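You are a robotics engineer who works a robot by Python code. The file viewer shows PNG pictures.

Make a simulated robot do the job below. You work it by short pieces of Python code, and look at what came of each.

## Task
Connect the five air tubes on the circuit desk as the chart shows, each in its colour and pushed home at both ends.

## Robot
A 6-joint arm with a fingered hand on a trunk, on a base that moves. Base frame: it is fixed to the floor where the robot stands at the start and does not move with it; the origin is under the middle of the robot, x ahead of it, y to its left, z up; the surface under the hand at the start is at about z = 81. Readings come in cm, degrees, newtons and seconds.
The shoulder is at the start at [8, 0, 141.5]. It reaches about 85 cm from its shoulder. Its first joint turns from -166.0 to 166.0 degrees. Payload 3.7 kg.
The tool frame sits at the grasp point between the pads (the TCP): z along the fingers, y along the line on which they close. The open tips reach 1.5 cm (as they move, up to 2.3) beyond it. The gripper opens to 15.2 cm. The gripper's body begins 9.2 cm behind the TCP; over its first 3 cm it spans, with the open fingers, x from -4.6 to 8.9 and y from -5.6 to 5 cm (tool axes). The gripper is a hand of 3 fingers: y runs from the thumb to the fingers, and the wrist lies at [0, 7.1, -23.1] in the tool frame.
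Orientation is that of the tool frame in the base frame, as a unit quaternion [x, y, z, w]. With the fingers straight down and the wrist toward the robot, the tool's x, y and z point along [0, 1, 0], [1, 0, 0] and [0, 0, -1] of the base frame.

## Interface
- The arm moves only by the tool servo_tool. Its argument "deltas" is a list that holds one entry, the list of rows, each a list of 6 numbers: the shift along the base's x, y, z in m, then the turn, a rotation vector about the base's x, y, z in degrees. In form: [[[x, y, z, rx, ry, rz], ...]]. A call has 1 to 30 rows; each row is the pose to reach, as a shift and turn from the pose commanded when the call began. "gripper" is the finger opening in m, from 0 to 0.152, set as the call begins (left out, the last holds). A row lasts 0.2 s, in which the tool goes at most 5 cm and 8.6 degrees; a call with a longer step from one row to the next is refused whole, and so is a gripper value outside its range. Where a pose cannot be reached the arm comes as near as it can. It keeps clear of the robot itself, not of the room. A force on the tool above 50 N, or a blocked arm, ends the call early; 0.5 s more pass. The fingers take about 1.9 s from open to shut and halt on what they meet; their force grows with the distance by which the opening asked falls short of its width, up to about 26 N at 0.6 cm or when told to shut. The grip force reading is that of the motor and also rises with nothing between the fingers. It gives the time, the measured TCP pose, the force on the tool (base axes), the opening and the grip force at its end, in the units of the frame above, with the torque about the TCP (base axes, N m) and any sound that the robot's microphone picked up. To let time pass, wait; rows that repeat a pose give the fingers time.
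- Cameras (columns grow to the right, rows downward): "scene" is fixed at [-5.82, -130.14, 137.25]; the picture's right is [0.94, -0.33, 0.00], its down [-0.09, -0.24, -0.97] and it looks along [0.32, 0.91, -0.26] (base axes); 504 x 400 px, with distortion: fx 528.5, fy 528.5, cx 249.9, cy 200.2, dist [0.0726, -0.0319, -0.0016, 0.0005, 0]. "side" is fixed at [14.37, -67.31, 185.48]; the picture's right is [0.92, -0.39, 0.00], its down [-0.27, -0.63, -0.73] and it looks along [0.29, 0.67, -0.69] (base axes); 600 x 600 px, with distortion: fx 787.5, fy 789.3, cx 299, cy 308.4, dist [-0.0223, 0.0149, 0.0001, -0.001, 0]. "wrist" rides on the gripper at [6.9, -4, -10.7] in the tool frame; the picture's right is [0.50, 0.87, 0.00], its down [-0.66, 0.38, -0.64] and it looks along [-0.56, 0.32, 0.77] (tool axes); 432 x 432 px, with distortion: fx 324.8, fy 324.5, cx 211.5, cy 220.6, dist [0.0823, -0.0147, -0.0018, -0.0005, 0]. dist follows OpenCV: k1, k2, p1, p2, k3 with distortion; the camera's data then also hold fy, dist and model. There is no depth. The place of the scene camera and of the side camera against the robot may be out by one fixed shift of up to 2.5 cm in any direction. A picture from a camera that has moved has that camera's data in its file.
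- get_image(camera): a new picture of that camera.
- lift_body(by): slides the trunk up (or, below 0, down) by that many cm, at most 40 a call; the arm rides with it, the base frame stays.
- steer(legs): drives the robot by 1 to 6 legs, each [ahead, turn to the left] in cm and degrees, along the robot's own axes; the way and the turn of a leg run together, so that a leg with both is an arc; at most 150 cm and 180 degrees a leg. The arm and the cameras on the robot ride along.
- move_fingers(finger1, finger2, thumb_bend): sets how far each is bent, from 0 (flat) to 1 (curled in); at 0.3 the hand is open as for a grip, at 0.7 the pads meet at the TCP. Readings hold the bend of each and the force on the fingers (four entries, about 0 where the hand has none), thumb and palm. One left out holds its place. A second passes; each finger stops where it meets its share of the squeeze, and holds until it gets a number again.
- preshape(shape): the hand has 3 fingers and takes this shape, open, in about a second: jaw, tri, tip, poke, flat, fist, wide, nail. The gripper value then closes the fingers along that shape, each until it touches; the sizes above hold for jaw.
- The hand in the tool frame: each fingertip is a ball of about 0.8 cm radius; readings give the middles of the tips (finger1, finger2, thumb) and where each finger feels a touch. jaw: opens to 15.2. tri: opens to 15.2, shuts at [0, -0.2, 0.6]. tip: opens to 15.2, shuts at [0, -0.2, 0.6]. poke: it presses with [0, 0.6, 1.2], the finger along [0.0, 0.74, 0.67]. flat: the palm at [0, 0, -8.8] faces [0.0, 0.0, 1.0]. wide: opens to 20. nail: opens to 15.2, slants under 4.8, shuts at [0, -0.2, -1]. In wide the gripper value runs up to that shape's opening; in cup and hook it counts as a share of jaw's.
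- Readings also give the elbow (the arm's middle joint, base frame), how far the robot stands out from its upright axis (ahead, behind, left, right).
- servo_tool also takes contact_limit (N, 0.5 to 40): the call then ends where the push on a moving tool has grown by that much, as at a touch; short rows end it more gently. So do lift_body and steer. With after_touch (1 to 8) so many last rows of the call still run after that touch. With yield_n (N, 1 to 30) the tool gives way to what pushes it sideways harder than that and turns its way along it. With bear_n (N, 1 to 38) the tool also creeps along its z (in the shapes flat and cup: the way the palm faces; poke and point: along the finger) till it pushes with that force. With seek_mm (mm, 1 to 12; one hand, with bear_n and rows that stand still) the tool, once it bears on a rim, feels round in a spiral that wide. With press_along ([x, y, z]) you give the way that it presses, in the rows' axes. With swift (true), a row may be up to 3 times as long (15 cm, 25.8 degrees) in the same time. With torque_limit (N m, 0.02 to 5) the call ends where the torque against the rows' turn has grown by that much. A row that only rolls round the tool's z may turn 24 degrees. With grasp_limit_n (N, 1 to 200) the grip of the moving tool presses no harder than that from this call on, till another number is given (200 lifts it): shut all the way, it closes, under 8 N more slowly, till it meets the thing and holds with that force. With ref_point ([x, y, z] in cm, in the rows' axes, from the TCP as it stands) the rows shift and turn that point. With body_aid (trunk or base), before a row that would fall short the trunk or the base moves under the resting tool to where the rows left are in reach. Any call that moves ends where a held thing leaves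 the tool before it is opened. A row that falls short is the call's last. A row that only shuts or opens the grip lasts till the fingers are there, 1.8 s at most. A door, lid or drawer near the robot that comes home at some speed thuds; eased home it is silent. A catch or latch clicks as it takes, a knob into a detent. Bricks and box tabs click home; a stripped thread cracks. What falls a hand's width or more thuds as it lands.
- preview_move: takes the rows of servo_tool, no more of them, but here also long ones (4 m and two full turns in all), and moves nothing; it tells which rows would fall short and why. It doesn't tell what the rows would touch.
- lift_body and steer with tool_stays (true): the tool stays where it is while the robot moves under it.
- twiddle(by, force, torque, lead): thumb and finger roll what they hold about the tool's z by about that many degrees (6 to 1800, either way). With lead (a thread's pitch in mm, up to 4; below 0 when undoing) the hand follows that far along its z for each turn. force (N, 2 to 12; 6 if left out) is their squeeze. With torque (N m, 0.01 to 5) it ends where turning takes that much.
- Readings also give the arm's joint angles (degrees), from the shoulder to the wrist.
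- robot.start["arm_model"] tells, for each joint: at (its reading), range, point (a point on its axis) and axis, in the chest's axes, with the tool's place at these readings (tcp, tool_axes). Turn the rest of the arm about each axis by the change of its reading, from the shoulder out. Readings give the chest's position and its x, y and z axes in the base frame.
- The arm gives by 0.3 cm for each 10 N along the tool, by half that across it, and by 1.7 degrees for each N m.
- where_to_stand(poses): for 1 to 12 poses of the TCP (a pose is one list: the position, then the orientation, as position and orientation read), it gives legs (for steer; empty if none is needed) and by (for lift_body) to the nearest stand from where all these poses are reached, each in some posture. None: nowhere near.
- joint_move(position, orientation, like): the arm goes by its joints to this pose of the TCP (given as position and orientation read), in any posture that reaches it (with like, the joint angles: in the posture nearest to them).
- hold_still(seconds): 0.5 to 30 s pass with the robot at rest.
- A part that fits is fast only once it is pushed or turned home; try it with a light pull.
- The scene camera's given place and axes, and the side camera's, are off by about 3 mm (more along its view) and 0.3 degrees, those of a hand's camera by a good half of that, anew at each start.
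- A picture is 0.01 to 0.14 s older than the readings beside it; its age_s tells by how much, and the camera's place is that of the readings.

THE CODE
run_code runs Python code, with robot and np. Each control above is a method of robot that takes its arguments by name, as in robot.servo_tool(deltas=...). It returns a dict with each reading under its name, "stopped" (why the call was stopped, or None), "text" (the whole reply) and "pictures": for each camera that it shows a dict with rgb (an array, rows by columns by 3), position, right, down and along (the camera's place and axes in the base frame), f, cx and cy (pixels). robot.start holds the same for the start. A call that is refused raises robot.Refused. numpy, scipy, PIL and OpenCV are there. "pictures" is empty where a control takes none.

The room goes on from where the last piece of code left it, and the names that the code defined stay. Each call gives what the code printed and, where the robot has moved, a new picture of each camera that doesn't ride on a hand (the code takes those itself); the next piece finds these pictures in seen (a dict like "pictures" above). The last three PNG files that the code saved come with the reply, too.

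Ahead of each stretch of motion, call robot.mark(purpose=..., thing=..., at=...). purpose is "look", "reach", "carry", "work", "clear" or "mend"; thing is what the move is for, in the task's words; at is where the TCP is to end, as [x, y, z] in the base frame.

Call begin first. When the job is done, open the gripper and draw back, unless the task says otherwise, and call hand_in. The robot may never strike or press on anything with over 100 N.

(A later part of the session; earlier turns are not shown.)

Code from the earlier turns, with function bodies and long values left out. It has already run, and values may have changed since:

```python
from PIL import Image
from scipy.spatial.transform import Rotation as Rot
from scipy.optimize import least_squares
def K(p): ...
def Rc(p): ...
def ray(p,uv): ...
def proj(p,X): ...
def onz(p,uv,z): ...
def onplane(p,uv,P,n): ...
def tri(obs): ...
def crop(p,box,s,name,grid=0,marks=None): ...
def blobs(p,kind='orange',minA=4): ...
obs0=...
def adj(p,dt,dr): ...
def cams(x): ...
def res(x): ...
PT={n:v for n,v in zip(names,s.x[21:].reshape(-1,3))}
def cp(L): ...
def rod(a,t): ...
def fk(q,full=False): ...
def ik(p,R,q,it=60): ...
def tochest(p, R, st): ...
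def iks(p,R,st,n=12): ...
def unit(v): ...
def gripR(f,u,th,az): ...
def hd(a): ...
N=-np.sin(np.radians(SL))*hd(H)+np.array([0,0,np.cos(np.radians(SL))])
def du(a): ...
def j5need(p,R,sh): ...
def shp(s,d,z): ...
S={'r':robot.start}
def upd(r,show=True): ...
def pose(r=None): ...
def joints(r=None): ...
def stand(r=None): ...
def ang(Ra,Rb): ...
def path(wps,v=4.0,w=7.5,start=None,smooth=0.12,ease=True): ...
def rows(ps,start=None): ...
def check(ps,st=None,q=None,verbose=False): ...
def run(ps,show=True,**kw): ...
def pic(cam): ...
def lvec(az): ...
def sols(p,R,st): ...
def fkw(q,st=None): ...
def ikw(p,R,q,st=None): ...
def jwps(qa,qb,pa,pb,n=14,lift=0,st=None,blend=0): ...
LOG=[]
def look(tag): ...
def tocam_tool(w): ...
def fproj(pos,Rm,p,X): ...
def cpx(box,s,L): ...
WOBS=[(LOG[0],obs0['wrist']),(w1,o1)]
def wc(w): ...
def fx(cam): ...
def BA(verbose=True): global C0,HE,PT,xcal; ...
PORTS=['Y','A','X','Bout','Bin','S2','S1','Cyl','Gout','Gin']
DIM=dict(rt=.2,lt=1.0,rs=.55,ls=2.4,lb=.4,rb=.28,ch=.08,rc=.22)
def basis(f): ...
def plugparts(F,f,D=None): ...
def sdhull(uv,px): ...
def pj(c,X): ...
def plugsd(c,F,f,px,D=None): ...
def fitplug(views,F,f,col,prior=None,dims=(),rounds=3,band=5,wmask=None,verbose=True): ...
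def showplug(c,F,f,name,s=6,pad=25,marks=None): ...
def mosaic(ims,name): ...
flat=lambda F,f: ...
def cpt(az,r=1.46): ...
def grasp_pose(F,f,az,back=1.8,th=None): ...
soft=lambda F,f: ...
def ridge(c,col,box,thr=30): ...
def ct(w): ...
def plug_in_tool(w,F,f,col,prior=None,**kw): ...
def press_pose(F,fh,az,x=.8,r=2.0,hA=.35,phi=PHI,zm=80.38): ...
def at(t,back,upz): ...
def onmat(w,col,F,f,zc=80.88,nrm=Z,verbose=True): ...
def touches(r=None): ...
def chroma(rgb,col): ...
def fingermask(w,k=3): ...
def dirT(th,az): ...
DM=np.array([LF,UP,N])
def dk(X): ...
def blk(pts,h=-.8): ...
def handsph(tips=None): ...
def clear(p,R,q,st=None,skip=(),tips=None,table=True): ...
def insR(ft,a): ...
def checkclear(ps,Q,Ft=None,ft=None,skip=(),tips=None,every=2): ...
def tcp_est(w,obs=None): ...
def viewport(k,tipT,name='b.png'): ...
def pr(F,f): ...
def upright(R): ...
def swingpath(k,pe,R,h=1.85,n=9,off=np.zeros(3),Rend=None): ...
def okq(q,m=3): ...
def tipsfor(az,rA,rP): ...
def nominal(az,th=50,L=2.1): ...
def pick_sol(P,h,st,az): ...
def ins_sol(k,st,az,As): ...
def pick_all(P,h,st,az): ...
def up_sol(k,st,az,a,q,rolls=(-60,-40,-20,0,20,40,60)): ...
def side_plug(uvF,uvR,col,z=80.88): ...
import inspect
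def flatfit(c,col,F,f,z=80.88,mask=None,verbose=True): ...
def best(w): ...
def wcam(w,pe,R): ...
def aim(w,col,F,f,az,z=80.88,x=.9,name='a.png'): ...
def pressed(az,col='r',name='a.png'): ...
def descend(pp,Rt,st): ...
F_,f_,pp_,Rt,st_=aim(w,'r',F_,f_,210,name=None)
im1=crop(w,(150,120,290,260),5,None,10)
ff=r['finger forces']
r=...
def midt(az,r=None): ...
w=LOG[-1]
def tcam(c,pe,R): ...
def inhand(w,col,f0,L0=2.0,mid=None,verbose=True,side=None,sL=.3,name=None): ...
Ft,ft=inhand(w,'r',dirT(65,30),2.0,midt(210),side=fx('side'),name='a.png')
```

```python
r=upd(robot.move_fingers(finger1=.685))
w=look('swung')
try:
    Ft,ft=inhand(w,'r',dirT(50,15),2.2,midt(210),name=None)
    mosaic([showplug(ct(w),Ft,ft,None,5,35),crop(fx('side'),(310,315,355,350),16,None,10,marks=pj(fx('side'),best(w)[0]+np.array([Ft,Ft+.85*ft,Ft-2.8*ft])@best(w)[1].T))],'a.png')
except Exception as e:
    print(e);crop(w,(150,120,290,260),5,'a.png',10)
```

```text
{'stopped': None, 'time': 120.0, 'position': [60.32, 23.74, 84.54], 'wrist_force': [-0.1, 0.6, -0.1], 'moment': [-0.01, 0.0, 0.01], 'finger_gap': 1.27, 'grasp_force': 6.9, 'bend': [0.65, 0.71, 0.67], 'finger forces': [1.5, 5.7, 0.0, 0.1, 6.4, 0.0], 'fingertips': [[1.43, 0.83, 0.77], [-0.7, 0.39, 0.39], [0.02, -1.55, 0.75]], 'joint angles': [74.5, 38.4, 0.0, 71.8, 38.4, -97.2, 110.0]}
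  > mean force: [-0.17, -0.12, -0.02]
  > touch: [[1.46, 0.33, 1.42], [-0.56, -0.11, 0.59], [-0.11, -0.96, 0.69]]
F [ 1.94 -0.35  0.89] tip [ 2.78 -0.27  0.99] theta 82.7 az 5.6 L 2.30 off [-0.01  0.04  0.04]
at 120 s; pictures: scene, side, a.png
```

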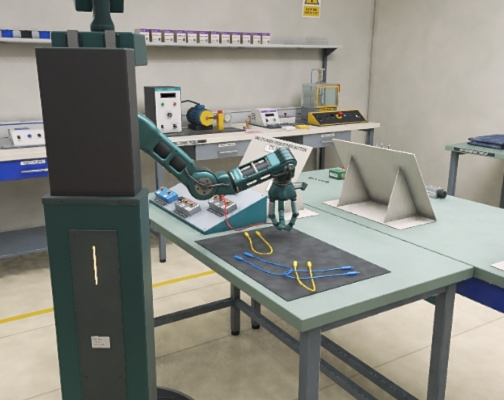

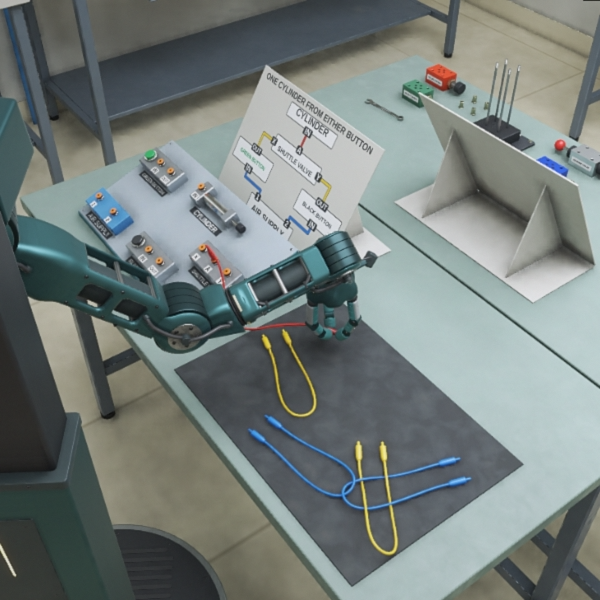

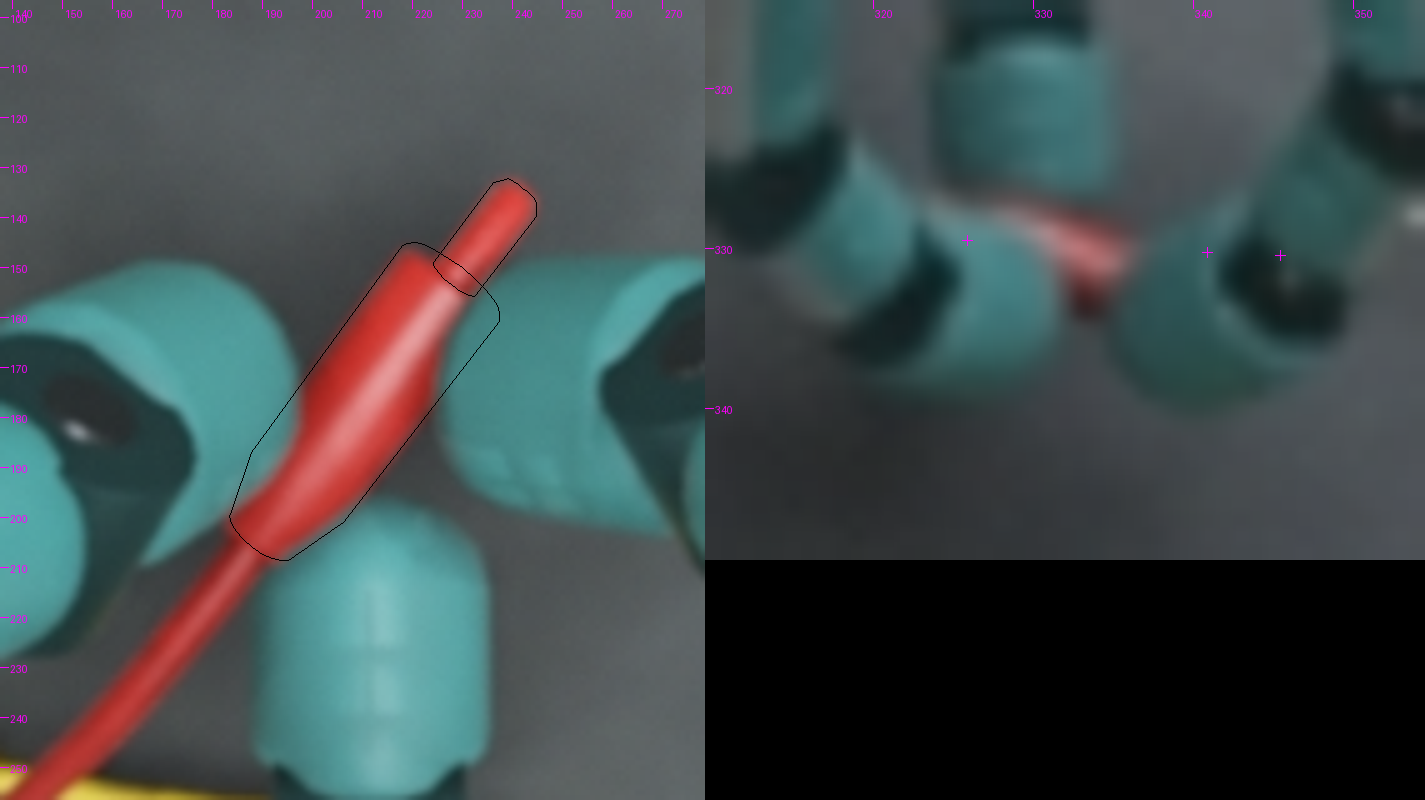

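```python
print(DIM)
def inhand(w,col,f0,L0=2.0,mid=None,verbose=True,side=None,sL=.3,name=None,via=None,th=None):
    def pr(F,f):
        d=mid-F;e=d-(d@f)*f;o=np.r_[np.tile(e/.1,20),(-d@f-L0)/sL]
        if via is not None: d=via-F;o=np.r_[o,np.tile((d-(d@f)*f)/.15,20)]
        if th is not None: o=np.r_[o,[(np.degrees(np.arccos(f[2]))-th)/2]*40]
        return o
    V=[ct(w)];M=[fingermask(w,5)]
    if side is not None: V.append(tcam(side,*best(w)));M.append(fingermask(side,1))
    F,f=fitplug(V,mid+L0*unit(f0),f0,col,pr,wmask=M,verbose=False,band=4,dims=('r',) if 'r' in DIM else ())
    d=mid-F
    if verbose: print('F',F,'tip',F+.85*f,'theta %.1f az %.1f'%(np.degrees(np.arccos(f[2])),np.degrees(np.arctan2(f[1],f[0]))),'L %.2f'%(-d@f),'off',d-(d@f)*f)
    if name: mosaic([showplug(V[0],F,f,None,5,25)]+([showplug(V[1],F,f,None,16,10)] if side is not None else []),name)
    return F,f
for th in (50,60,70): inhand(w,'r',dirT(th,15),2.2,midt(210),th=th)
Ft,ft=inhand(w,'r',dirT(58,15),2.2,midt(210),via=np.array([1.48,.06,1.78]),name='a.png')
def ins_now(k,Ft,ft,As,st=None,tips=None):
    st=st or stand()
    for a in As:
        R=insR(ft,a);p=PT[k]+.45*N-R@Ft
        for q in iks(p,R,st):
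            if okq(q): print(a,q.round().astype(int).tolist(),clear(p,R,q,st,skip=[k],tips=tips or S['r']['fingertips']))
ins_now('Cyl',Ft,ft,[255,270,285,300])
```

```text
{'rt': 0.21, 'lt': 0.85, 'rs': 0.49, 'ls': 2.25, 'lb': 0.55, 'rb': 0.33, 'ch': 0.05, 'rc': 0.22}
F [1.53 0.03 2.13] tip [2.16 0.25 2.66] theta 51.1 az 18.6 L 2.45 off [-0.06  0.04  0.05]
F [ 1.65 -0.09  1.72] tip [2.37 0.08 2.14] theta 60.7 az 13.9 L 2.31 off [-0.04  0.04  0.05]
F [ 1.79 -0.21  1.36] tip [ 2.58 -0.07  1.64] theta 70.4 az 9.9 L 2.27 off [-0.02  0.04  0.05]
F [ 1.67 -0.11  1.66] tip [2.41 0.05 2.03] theta 63.9 az 12.5 L 2.29 off [ 0.    0.02 -0.01]
255 [34, 13, 95, 42, -18, -167] [(-0.1, 'box4', 2), (2.8, 'box5', 4), (3.3, 'A', 23)]
255 [34, 13, 95, -138, 18, 13] [(-0.1, 'box4', 2), (2.8, 'box5', 4), (3.3, 'A', 23)]
270 [40, 20, 88, -115, 36, -11] [(-0.1, 'box4', 4), (2.8, 'box5', 4), (3.8, 'A', 23)]
285 [44, 30, 76, 73, -53, 159] [(-0.1, 'box4', 4), (2.8, 'box5', 4), (6.0, 'A', 26)]
300 [45, 42, 58, 77, -67, 149] [(-0.1, 'box4', 4), (2.8, 'box5', 4), (6.4, 'box1', 14)]
at 120 s; pictures: a.png
```

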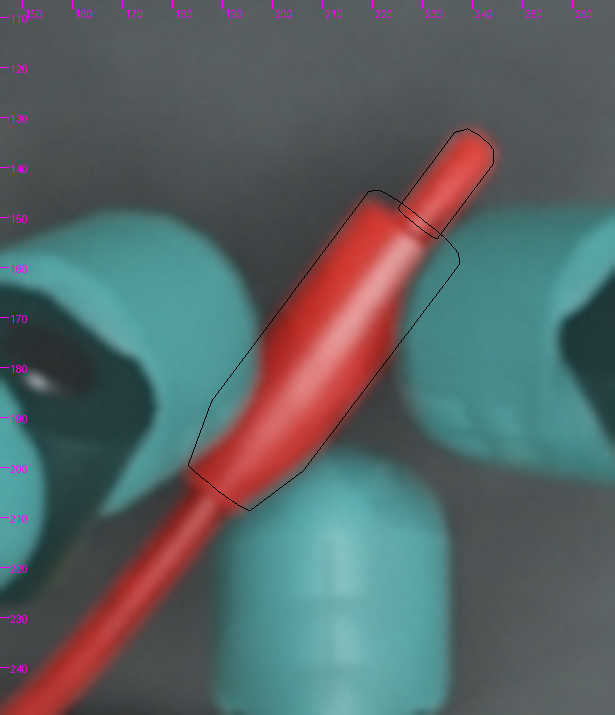

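```python
r=upd(robot.move_fingers(finger1=.685,finger2=.74,thumb_bend=.688))
def viapt(az,r=None):
    r=r or S['r'];t=touches(r);i=1 if az==330 else 0
    if t[i] is None: return None
    t=np.array(t[i]);return t+.45*unit(t-np.array(r['fingertips'][i]))
def meas(az,col,th0=52,name='a.png',tag='swung'):
    w=look(tag);v=viapt(az);m=midt(az);print('mid',m,'via',v)
    Ft,ft=inhand(w,col,dirT(th0,az+180) if v is None else unit(v-m),2.2,m,via=v,th=th0 if v is None else None)
    pe,R=best(w);sd_=fx('side');M=pj(sd_,pe+np.array([Ft,Ft+.85*ft,Ft-2.8*ft])@R.T);u=M[0].astype(int)
    mosaic([showplug(ct(w),Ft,ft,None,5,35),crop(sd_,(u[0]-22,u[1]-20,u[0]+18,u[1]+15),16,None,10,marks=M)],name)
    return Ft,ft
try: Ft,ft=meas(210,'r')
except Exception as e:
    print(e);crop(look('x'),(150,120,290,260),5,'a.png',10)
```

```text
{'stopped': None, 'time': 120.9, 'position': [60.32, 23.73, 84.54], 'wrist_force': [0.4, -0.3, -0.6], 'moment': [-0.01, -0.01, 0.0], 'finger_gap': 1.02, 'grasp_force': 17.5, 'bend': [0.66, 0.7, 0.68], 'finger forces': [6.7, 12.3, 0.0, 0.0, 16.3, 0.0], 'fingertips': [[1.31, 0.65, 0.7], [-0.79, 0.51, 0.51], [-0.02, -1.31, 0.76]], 'joint angles': [74.5, 38.4, 0.0, 71.8, 38.4, -97.2, 110.0]}
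  > mean force: [-0.16, 0.01, -0.34]
  > touch: [[1.3, 0.5, 1.51], [-0.63, 0.06, 0.54], [-0.06, -0.86, 0.71]]
mid [-0.34 -0.4   0.62] via [1.29 0.42 1.95]
F [ 1.56 -0.01  1.9 ] tip [2.26 0.14 2.35] theta 57.8 az 12.5 L 2.32 off [ 0.01  0.04 -0.03]
at 121 s; pictures: scene, side, a.png
```

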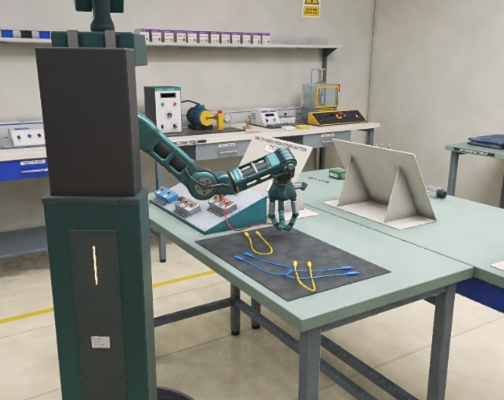

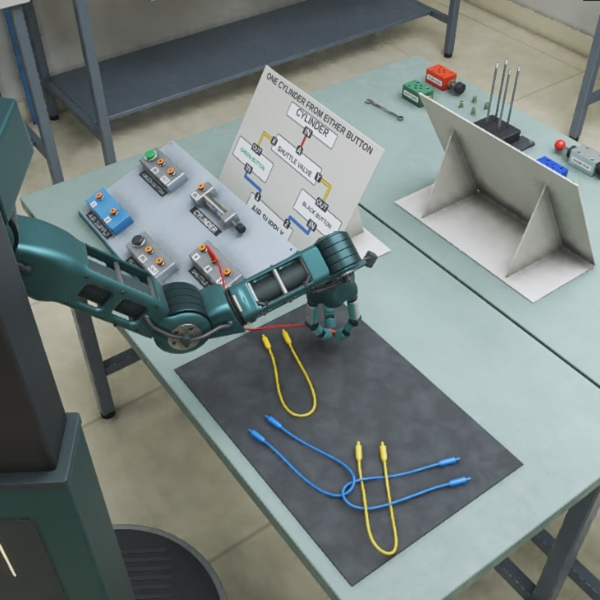

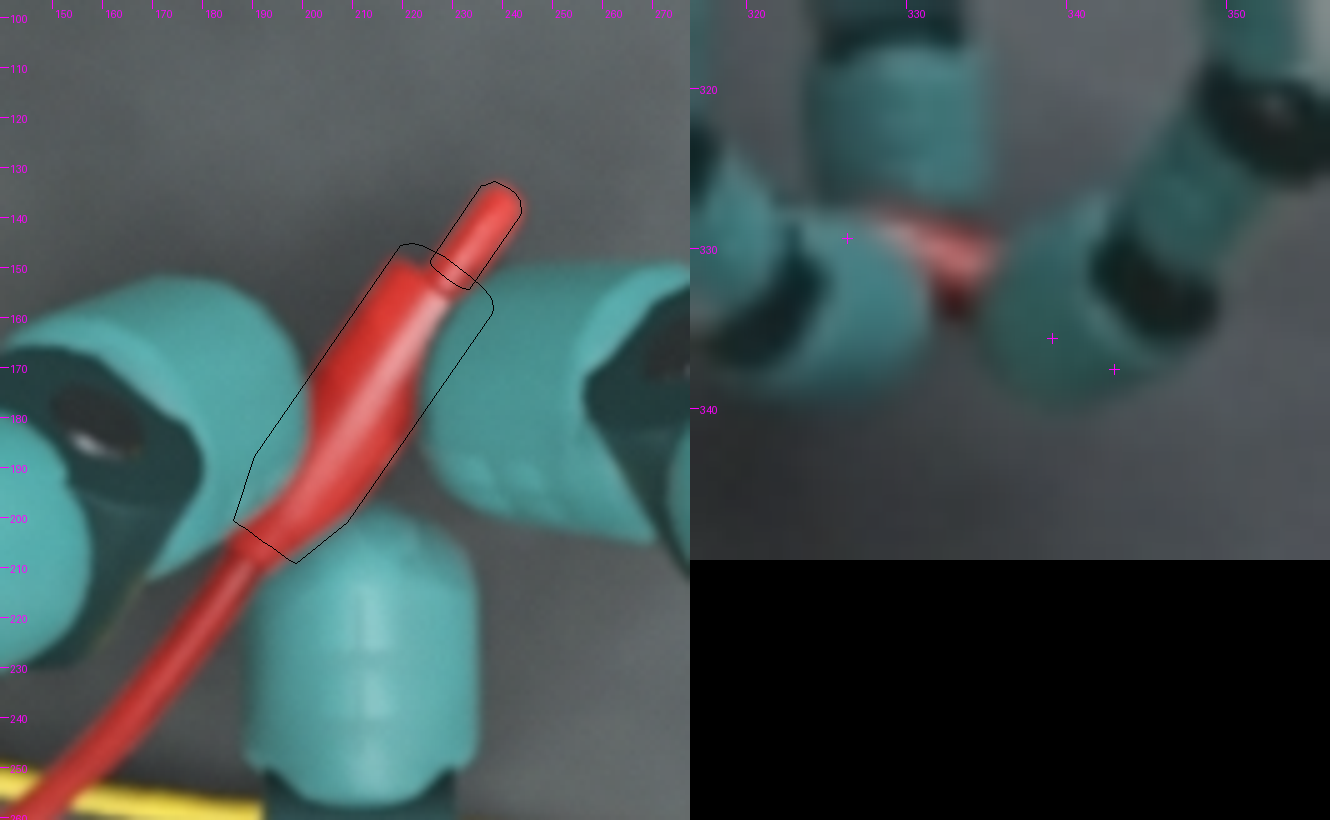

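```python
ins_now('Cyl',Ft,ft,[270,285,300])
def plan_carry(k,Ft,ft,a,qguess,hov=3.0,uo=0,lift=8,blend=0,n=14,v=4,w=8,off=np.zeros(3)):
    Ri=insR(ft,a);tipT=Ft+.85*ft;ph=PT[k]+hov*N+uo*du(a)+off-Ri@tipT
    qb,e=ikw(ph,Ri,np.array(qguess,float));print('end q',qb.round(),e)
    W=jwps(joints(),qb,pose()[0],ph,n=n,lift=lift,blend=blend)
    ps=path(W,v=v,w=w);wv,Q=check(ps);checkclear(ps,Q,Ft,ft,every=1);return ps,Ri,ph
ps,Ri,ph=plan_carry('Cyl',Ft,ft,290,[44,32,72,73,-57,155],hov=2.5,lift=9)
c=wcam(LOG[-1],ph,Ri);print(pj(c,np.array([PT['Cyl'],PT['Gout'],PT['Gin'],PT['S1'],PT['S2']])))
print('view dir in desk',np.array(c['along'])@DM.T, 'cam',dk(c['position']))
```

```text
270 [39, 21, 93, -130, 38, 0] [(0.5, 'box4', 2), (3.5, 'box5', 2), (5.8, 'A', 23)]
285 [42, 30, 82, 62, -53, 165] [(0.5, 'box4', 2), (3.5, 'box5', 2), (6.7, 'box1', 14)]
300 [43, 41, 66, 68, -66, 154] [(0.5, 'box4', 2), (3.5, 'box5', 2), (6.5, 'box1', 14)]
end q [ 42.  33.  84.  61. -61. 168.] 0.00011606450934373057
rows 14 worst 0.0 maxstep 6.0 min [ 42.  33.  72.  38. -98. 110.] max [ 74.  42.  87.  61. -61. 168.] end [ 42.  33.  84.  61. -61. 168.]
clear [((2.8, 'box5', 14), 4), ((2.9, 'Cyl', 0), 13), ((3.2, 'Cyl', 0), 12), ((3.3, 'box5', 0), 5)]
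tip over ports plane [[-20.5, 8.9, -10.1], [-11.8, 12.7, -4.8], [-1.1, 14.9, -0.1], [11.0, 13.8, 2.0], [21.9, 9.8, 2.2], [23.3, 9.1, 2.3]]
[[274.52  86.07]
 [181.62  90.55]
 [150.78  84.65]
 [228.08 171.5 ]
 [270.41 191.87]]
view dir in desk [ 0.7  -0.71 -0.01] cam [[12.7  18.41  6.11]]
at 121 s; pictures: none, as the robot has not moved
```

```python
a_=298
ps,Ri,ph=plan_carry('Cyl',Ft,ft,a_,[44,38,72,68,-64,155],hov=2.0,lift=11,v=3.6)
robot.mark(purpose='carry',thing='red tube to cylinder IN',at=(ph-2.4*N).tolist())
r=run(ps)
def views(k,Ft,ft,name='a.png'):
    w=look('at '+k);pe,R=best(w);c=wcam(w,pe,R);sd_=fx('side');sc_=fx('scene')
    M=np.array([pe+R@(Ft+.85*ft),pe+R@Ft,PT[k]]);print('tip-port (a,b,h)',(M[0]-M[2])@DM.T,'dir',(R@ft)@DM.T)
    o=[]
    for cam,hw,s in((c,60,5),(sd_,19,16),(sc_,12,25)):
        m=pj(cam,M);u=((m[0]+m[2])/2).astype(int);print(m.round(1).tolist());o.append(crop(cam,(u[0]-hw,u[1]-hw,u[0]+hw,u[1]+hw),s,None,10 if hw>30 else 5,marks=m))
    mosaic(o,name);return w,c,sd_,sc_
w,c,sd_,sc_=views('Cyl',Ft,ft)
Image.fromarray(w['rgb']).resize((864,864),Image.BICUBIC).save('c.png')
```

```text
end q [ 43.  38.  74.  65. -67. 161.] 0.0008057582413937254
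rows 16 worst 0.0 maxstep 5.0 min [ 43.  38.  72.  38. -99. 110.] max [ 74.  46.  83.  65. -67. 161.] end [ 43.  38.  74.  65. -67. 161.]
clear [((2.4, 'Cyl', 0), 15), ((2.9, 'Cyl', 0), 14), ((3.3, 'table', 14), 0), ((3.9, 'box4', 0), 13)]
tip over ports plane [[-20.7, 8.9, -10.1], [-13.5, 12.5, -4.8], [-4.7, 15.1, 0.4], [5.6, 15.4, 3.2], [16.3, 12.5, 2.9], [23.3, 9.1, 1.8], [23.3, 9.1, 1.8]]
{'stopped': None, 'time': 124.6, 'position': [48.16, 65.1, 97.41], 'wrist_force': [-0.4, 0.0, -0.4], 'moment': [0.0, 0.01, -0.03], 'finger_gap': 1.2, 'grasp_force': 13.0, 'bend': [0.66, 0.72, 0.67], 'finger forces': [0.0, 13.2, 0.0, 0.1, 12.9, 0.1], 'fingertips': [[1.26, 0.73, 0.64], [-0.56, 0.19, 0.32], [0.0, -1.6, 0.71]], 'joint angles': [42.6, 38.9, 0.0, 73.8, 64.9, -66.5, 161.1]}
  > touch: [-, [-0.36, -0.21, 0.46], [-0.08, -0.99, 0.78]]
  > joints allow a turn about the tool's z of: [0.0, -70.0]
tip-port (a,b,h) [0.4  0.02 1.95] dir [-0.01 -0.   -1.  ]
[[240.8, 135.1], [229.5, 151.5], [274.2, 99.4]]
[[196.0, 178.3], [194.4, 175.5], [200.4, 185.6]]
[[214.3, 172.8], [213.7, 170.9], [216.3, 177.4]]
at 125 s; pictures: scene, side, a.png, c.png
```

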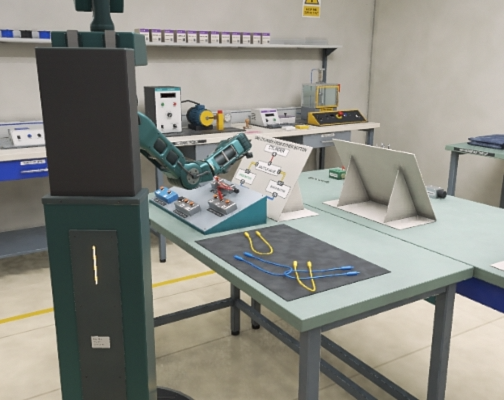

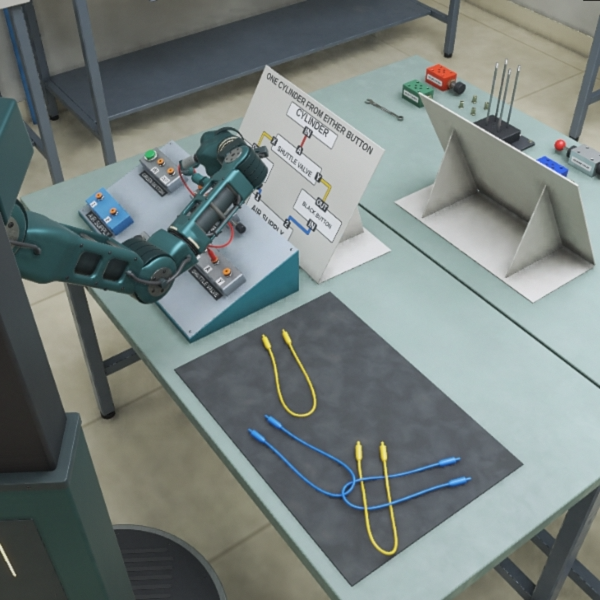

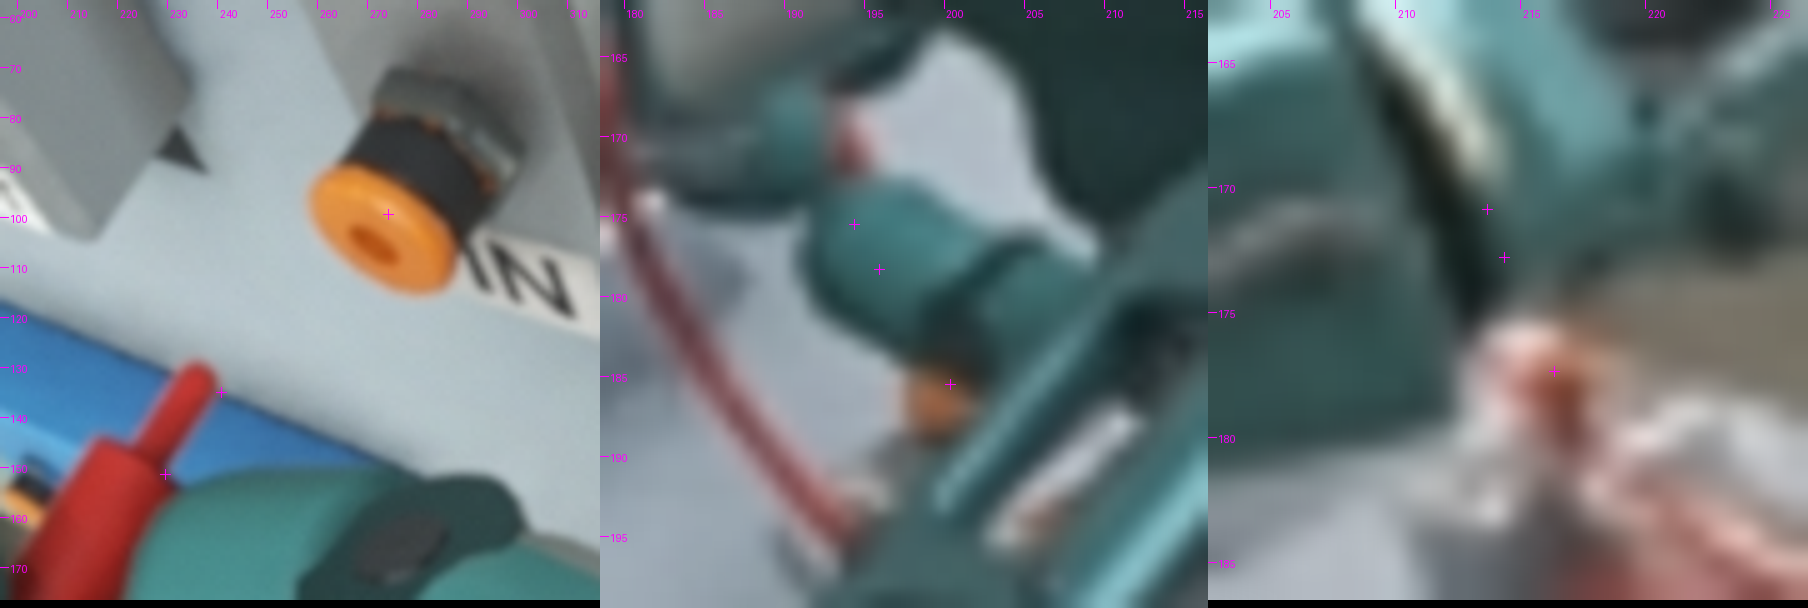

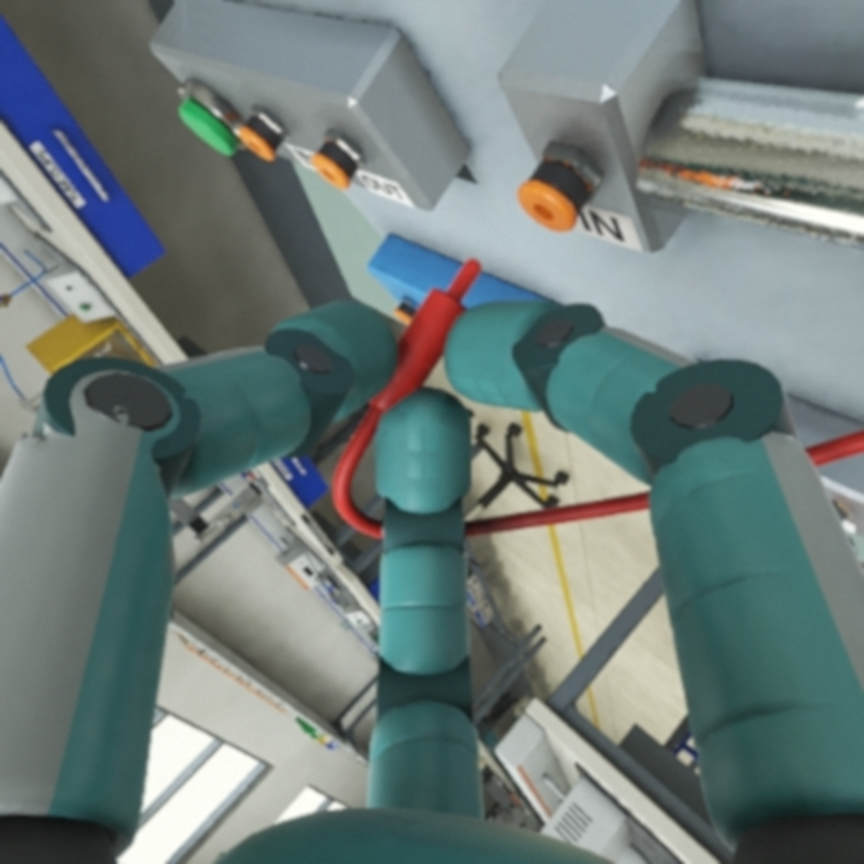

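```python
w=LOG[-1];m=midt(210);print(m)
for th in (40,50,60,70):
    def pr(F,f):
        d=m-F;e=d-(d@f)*f;return np.r_[np.tile(e/.1,20),[(np.degrees(np.arccos(f[2]))-th)/2]*60]
    F,f=fitplug([ct(w)],m+2.4*dirT(th,12),dirT(th,12),'r',pr,wmask=[fingermask(w,3)],band=4,dims=('rs','rt','lt','ls'))
    print('   L',-(m-F)@f,'tip',F+.85*f)
wf=LOG[50];cf=wcam(wf,*best(wf))
fitplug([cf],F_,f_,'r',lambda F,f:np.r_[[f[2]/.01]*40,[(F[2]-80.88)/.01]*40],wmask=[fingermask(wf,3)],dims=('rs','rt','lt','ls'))
wf=LOG[49];cf=wcam(wf,*best(wf))
fitplug([cf],F_,f_,'r',lambda F,f:np.r_[[f[2]/.01]*40,[(F[2]-80.88)/.01]*40],wmask=[fingermask(wf,3)],dims=('rs','rt','lt','ls'))
mosaic([crop(w,(175,120,255,220),9,None,5),crop(LOG[-2],(175,120,255,220),9,None,5)],'a.png')
mosaic([crop(w,(250,80,295,125),12,None,5),crop(w,(110,50,185,100),11,None,5)],'b.png')
```

```text
[-0.22 -0.6   0.62]
F [ 1.17 -0.08  2.4 ] f [59.85 23.31 76.64] head 21.3 rms 0.58 {'rs': np.float64(0.54), 'rt': np.float64(0.2), 'lt': np.float64(1.35), 'ls': np.float64(2.21)}
   L 2.3134200572965065 tip [1.67 0.12 3.05]
F [ 1.4  -0.19  2.03] f [74.05 19.49 64.32] head 14.7 rms 0.59 {'rs': np.float64(0.52), 'rt': np.float64(0.19), 'lt': np.float64(1.13), 'ls': np.float64(2.11)}
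   L 2.183153275514151 tip [ 2.03 -0.02  2.57]
F [ 1.61 -0.28  1.69] f [85.19 15.24 50.1 ] head 10.1 rms 0.59 {'rs': np.float64(0.51), 'rt': np.float64(0.19), 'lt': np.float64(0.99), 'ls': np.float64(2.03)}
   L 2.141337651863185 tip [ 2.33 -0.15  2.12]
F [ 1.8  -0.39  1.35] f [93.55  9.78 33.96] head 6.0 rms 0.61 {'rs': np.float64(0.5), 'rt': np.float64(0.18), 'lt': np.float64(0.91), 'ls': np.float64(1.83)}
   L 2.158003072840644 tip [ 2.59 -0.3   1.64]
F [61.14 22.73 80.88] f [ 68.89 -72.48   0.01] head -46.5 rms 0.26 {'rs': np.float64(0.54), 'rt': np.float64(0.24), 'lt': np.float64(0.96), 'ls': np.float64(2.26)}
F [61.14 22.73 80.88] f [ 68.68 -72.69   0.01] head -46.6 rms 0.31 {'rs': np.float64(0.56), 'rt': np.float64(0.26), 'lt': np.float64(0.95), 'ls': np.float64(2.4)}
at 125 s; pictures: a.png, b.png
```

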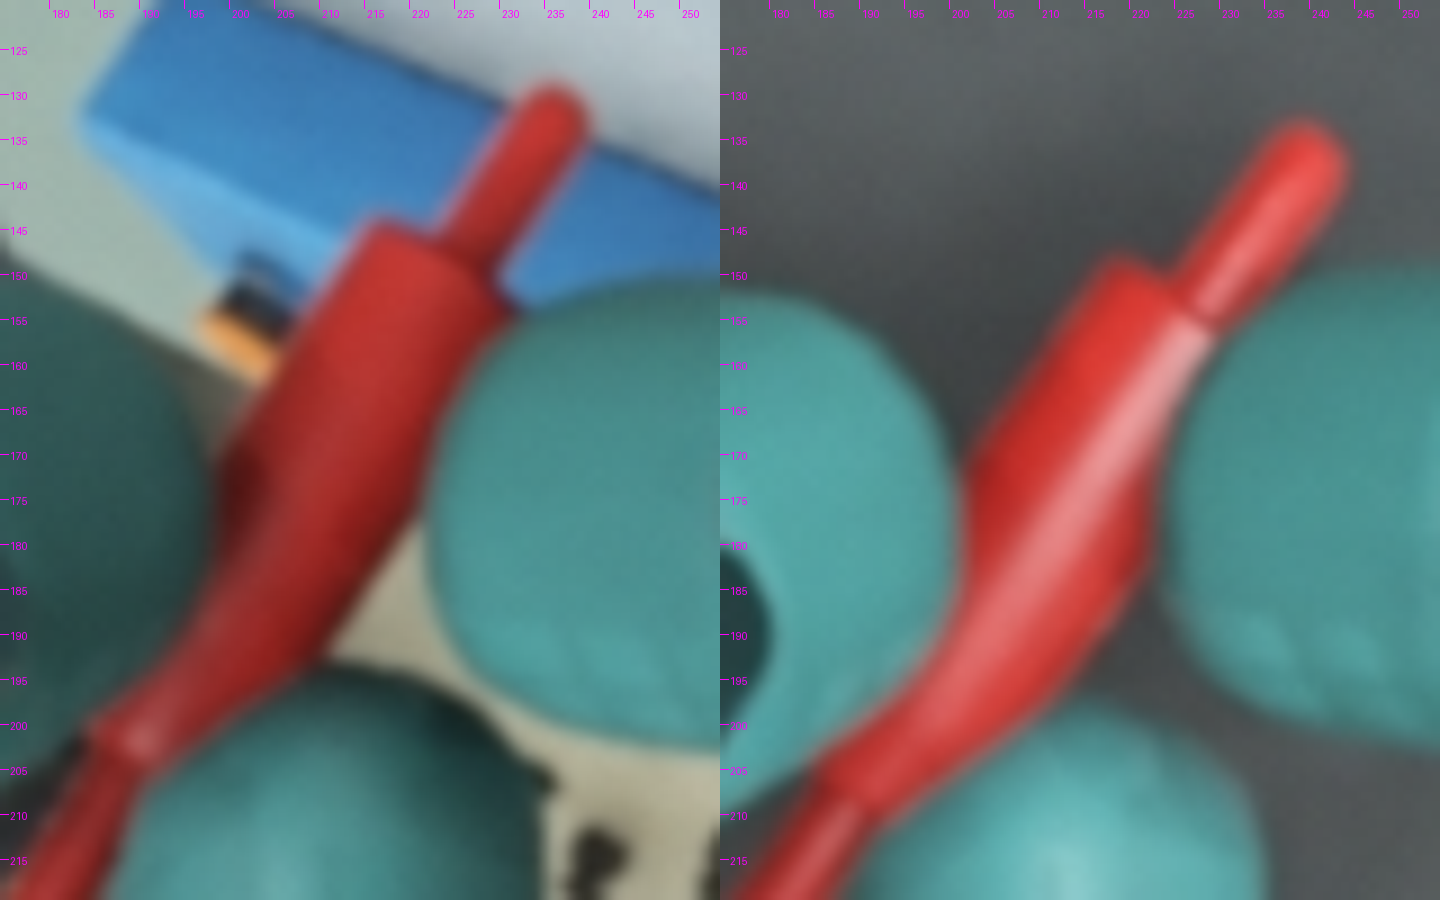

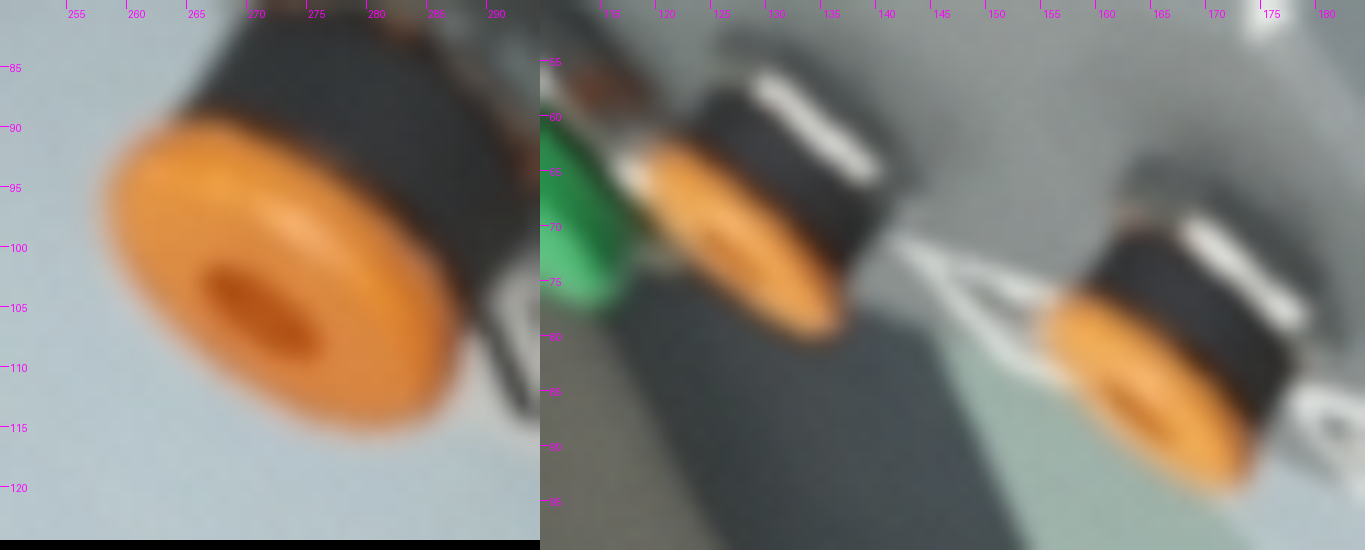

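```python
print(obs0);print(WOBS if len(str(WOBS))<3000 else type(WOBS))
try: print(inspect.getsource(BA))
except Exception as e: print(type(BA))
w=LOG[-1];pe,R=best(w);c=wcam(w,pe,R);sd_=fx('side')
ob={'Cyl':(271.3,105.6),'Gout':(163.3,86.9),'Gin':(126.8,72.6)}
for k,uv in ob.items():
    us=np.array(obs0['side'][k],float)
    s=least_squares(lambda X:np.r_[(pj(c,X)[0]-uv)/1,(pj(sd_,X)[0]-us)/.4],PT[k])
    print(k,'pred',pj(c,PT[k]),'old',dk(PT[k]),'new',dk(s.x),s.x,s.fun)
print({k:dk(PT[k])[0].round(2).tolist() for k in PORTS})
```

```text
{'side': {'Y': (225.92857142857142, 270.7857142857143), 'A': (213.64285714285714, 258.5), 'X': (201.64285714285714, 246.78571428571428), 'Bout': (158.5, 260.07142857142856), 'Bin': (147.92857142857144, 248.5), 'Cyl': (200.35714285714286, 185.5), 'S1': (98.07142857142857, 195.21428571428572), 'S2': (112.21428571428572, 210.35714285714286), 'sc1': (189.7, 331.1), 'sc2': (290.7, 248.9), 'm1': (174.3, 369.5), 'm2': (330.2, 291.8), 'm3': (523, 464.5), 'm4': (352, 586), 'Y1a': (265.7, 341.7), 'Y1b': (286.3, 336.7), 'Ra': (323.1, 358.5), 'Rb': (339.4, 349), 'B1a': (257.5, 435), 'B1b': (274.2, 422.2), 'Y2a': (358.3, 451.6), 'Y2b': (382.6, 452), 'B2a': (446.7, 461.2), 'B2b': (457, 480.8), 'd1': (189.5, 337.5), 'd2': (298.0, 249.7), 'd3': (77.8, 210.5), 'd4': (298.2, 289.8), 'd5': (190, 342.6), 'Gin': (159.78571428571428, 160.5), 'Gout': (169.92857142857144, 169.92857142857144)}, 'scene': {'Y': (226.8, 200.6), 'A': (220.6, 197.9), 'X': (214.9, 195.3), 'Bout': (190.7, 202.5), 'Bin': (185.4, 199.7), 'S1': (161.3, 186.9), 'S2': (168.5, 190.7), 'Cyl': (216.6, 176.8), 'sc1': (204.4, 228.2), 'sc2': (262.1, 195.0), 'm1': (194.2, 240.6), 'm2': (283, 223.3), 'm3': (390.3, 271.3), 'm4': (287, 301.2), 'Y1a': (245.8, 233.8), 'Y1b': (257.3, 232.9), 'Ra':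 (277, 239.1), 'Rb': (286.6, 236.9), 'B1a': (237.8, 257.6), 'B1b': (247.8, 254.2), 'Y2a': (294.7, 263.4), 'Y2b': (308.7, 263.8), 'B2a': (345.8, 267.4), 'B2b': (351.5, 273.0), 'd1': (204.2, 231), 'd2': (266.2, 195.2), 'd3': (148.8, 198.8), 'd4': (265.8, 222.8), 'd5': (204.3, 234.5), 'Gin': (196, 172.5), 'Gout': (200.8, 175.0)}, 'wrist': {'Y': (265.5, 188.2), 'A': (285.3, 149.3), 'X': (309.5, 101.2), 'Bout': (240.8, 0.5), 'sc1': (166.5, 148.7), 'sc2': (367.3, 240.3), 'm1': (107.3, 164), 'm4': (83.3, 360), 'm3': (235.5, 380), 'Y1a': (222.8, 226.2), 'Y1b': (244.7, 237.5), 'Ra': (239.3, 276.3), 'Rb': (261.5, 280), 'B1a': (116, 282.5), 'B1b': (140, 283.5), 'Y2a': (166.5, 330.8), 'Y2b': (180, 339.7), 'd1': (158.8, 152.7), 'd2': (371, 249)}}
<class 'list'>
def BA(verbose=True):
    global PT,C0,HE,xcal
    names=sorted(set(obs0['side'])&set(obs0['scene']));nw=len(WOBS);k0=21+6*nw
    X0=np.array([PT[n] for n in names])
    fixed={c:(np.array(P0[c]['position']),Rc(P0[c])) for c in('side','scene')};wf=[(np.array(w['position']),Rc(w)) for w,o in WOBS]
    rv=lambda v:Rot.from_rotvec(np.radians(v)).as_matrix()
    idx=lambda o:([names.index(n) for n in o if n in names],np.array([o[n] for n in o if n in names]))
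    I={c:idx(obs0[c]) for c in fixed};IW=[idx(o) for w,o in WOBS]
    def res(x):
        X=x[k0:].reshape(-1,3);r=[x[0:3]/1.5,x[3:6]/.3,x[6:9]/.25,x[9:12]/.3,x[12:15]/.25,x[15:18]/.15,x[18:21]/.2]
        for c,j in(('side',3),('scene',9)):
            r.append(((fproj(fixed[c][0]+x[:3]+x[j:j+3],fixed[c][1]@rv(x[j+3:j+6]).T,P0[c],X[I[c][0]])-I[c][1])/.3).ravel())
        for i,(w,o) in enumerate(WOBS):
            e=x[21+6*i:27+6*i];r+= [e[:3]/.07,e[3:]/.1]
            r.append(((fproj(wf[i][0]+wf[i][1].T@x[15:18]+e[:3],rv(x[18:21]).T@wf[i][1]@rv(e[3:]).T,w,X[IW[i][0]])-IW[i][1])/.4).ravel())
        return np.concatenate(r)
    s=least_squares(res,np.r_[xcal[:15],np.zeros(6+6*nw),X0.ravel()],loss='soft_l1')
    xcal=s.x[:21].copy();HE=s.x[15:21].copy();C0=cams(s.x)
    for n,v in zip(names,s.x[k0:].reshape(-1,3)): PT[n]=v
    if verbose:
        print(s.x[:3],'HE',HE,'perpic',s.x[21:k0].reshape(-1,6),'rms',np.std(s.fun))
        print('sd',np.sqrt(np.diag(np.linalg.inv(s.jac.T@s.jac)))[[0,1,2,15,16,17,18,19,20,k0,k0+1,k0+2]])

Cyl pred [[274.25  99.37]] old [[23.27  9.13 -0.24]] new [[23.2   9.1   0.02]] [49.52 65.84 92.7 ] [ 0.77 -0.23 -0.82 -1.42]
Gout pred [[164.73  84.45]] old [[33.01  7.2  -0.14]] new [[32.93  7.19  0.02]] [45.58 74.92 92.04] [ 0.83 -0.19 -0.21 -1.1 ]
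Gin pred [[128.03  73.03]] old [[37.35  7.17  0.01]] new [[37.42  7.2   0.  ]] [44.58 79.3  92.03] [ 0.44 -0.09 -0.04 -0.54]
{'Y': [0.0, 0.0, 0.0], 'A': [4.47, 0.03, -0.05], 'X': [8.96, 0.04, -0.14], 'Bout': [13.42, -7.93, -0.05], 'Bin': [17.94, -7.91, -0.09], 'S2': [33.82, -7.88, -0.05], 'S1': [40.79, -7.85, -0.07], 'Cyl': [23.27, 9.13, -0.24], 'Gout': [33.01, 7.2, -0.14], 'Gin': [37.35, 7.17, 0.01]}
at 125 s; pictures: none, as the robot has not moved
```

```python
for k,uv in ob.items():
    us=np.array(obs0['side'][k],float)
    PT[k]=least_squares(lambda X:np.r_[(pj(c,X)[0]-uv)/.5,(pj(sd_,X)[0]-us)/.4],PT[k]).x
Ft=np.array([1.63,-.28,1.70]);ft=unit(np.array([.852,.15,.50]));tipT=Ft+.9*ft
print(pj(ct(w),np.array([Ft,tipT])))
def goto_tip(k,tipT,Ri,hs,st,off=np.zeros(3),**kw):
    pend=PT[k]+off-Ri@tipT
    return upd(robot.servo_tool(deltas=[rows([(pend+h*N,Ri) for h in hs],st)],**kw))
Ri=insR(ft,a_);print(np.degrees(Rot.from_matrix(Ri@R.T).as_rotvec()))
print(ikw(PT['Cyl']-Ri@tipT,Ri,joints()),clear(PT['Cyl']-.4*N-Ri@tipT,Ri,joints(),skip=['Cyl']))
r=goto_tip('Cyl',tipT,Ri,[1.4,.8,.5,.5],(pe,R),contact_limit=2)
w,c,sd_,sc_=views('Cyl',Ft,ft)
```

```text
[[225.22 149.61]
 [237.19 131.41]]
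[ 1.06  3.09 -0.83]
(array([ 43.49,  38.54,  69.19,  67.95, -64.81, 158.91]), np.float64(0.0015202505434084204)) [(0.7, 'box4', 2), (3.6, 'box5', 2), (6.6, 'box1', 14)]
{'stopped': None, 'time': 125.9, 'position': [48.41, 64.31, 96.03], 'wrist_force': [0.1, -0.2, -0.2], 'moment': [0.0, -0.01, 0.0], 'finger_gap': 0.84, 'grasp_force': 16.9, 'bend': [0.68, 0.71, 0.68], 'finger forces': [3.8, 12.4, 0.0, 0.1, 17.2, 0.1], 'fingertips': [[1.08, 0.61, 0.58], [-0.68, 0.42, 0.37], [0.0, -1.53, 0.84]], 'joint angles': [43.9, 38.2, 0.0, 70.8, 67.9, -65.7, 160.1]}
  > touch: [[1.22, 0.14, 1.72], [-0.46, -0.09, 0.6], [-0.09, -1.01, 0.76]]
  > joints allow a turn about the tool's z of: [0.0, -60.0]
tip-port (a,b,h) [-0.3  -0.1   0.58] dir [ 0. -0. -1.]
[[236.5, 132.4], [225.2, 149.6], [238.1, 117.3]]
[[199.3, 184.0], [197.8, 181.2], [200.0, 184.8]]
[[215.8, 175.8], [215.2, 173.9], [216.1, 176.8]]
at 126 s; pictures: scene, side, a.png
```

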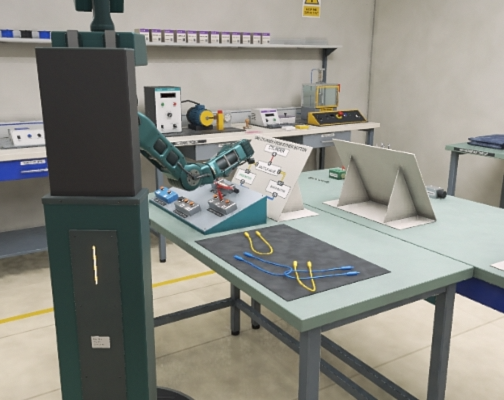

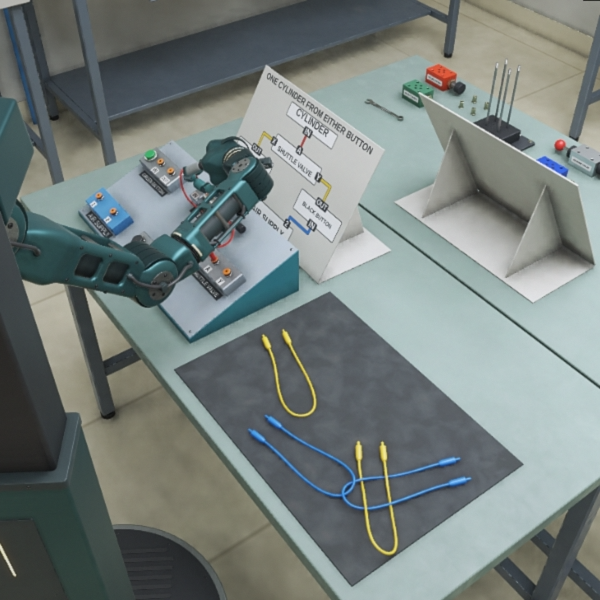

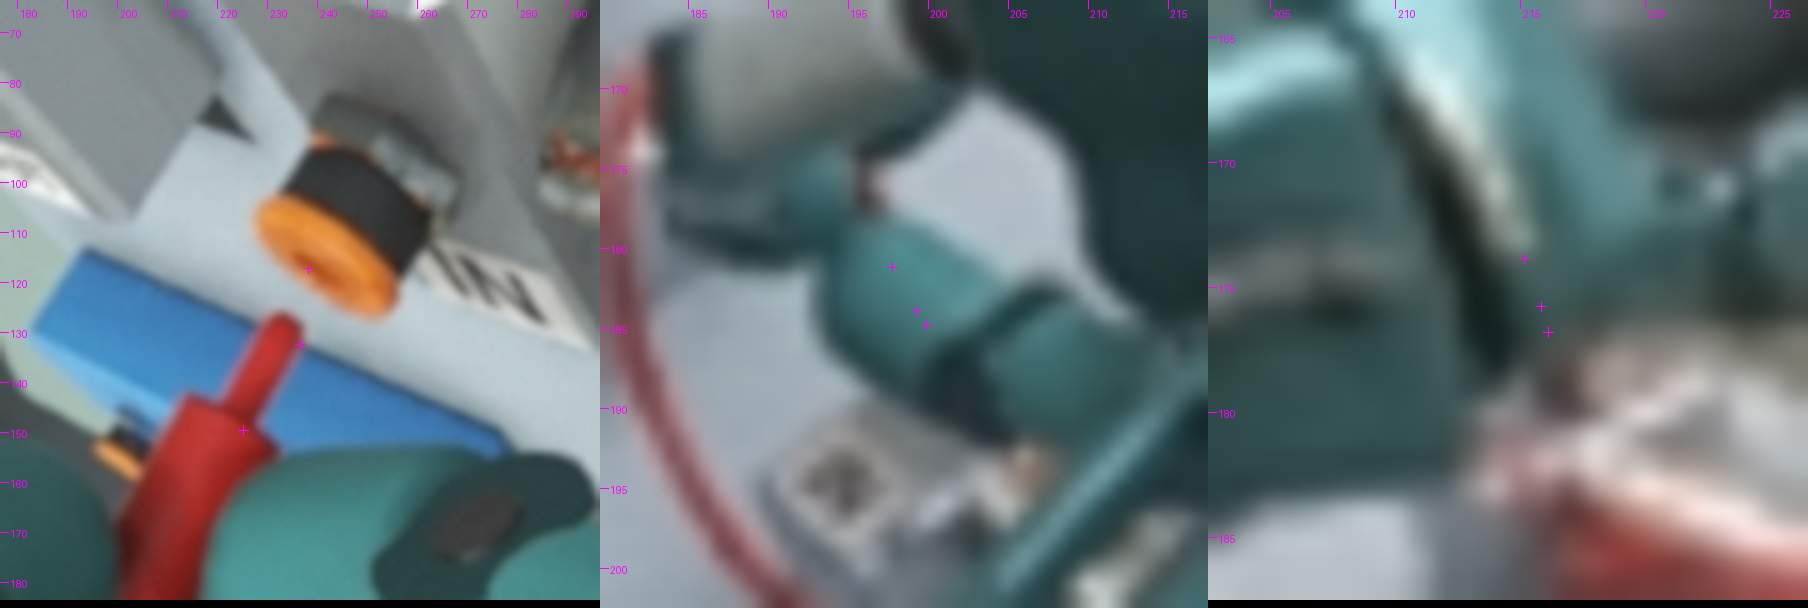

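```python
DIM.update(lt=.96,rs=.505,rt=.2)
w=LOG[-1];m=midt(210);print(m,viapt(210))
def pr(F,f):
    d=m-F;e=d-(d@f)*f;return np.tile(e/.1,20)
for th in(52,66):
    F,f=fitplug([ct(w)],m+2.2*dirT(th,10),dirT(th,10),'r',pr,wmask=[fingermask(w,3)],band=4)
    print('   L',-(m-F)@f,'tip',F+.96*f,'theta',np.degrees(np.arccos(f[2])))
mosaic([showplug(ct(w),F,f,None,8,10),crop(w,(220,90,265,135),16,None,5)],'a.png')
```

```text
[-0.28 -0.55  0.68] [ 1.27 -0.03  2.13]
F [ 1.63 -0.38  1.76] f [86.53  8.12 49.46] head 5.4 rms 0.53 {}
   L 2.19723069197441 tip [ 2.46 -0.3   2.24] theta 60.356956932555335
F [ 1.63 -0.38  1.75] f [86.7   8.   49.19] head 5.3 rms 0.53 {}
   L 2.194546253913061 tip [ 2.47 -0.31  2.22] theta 60.53200310770893
at 126 s; pictures: a.png
```

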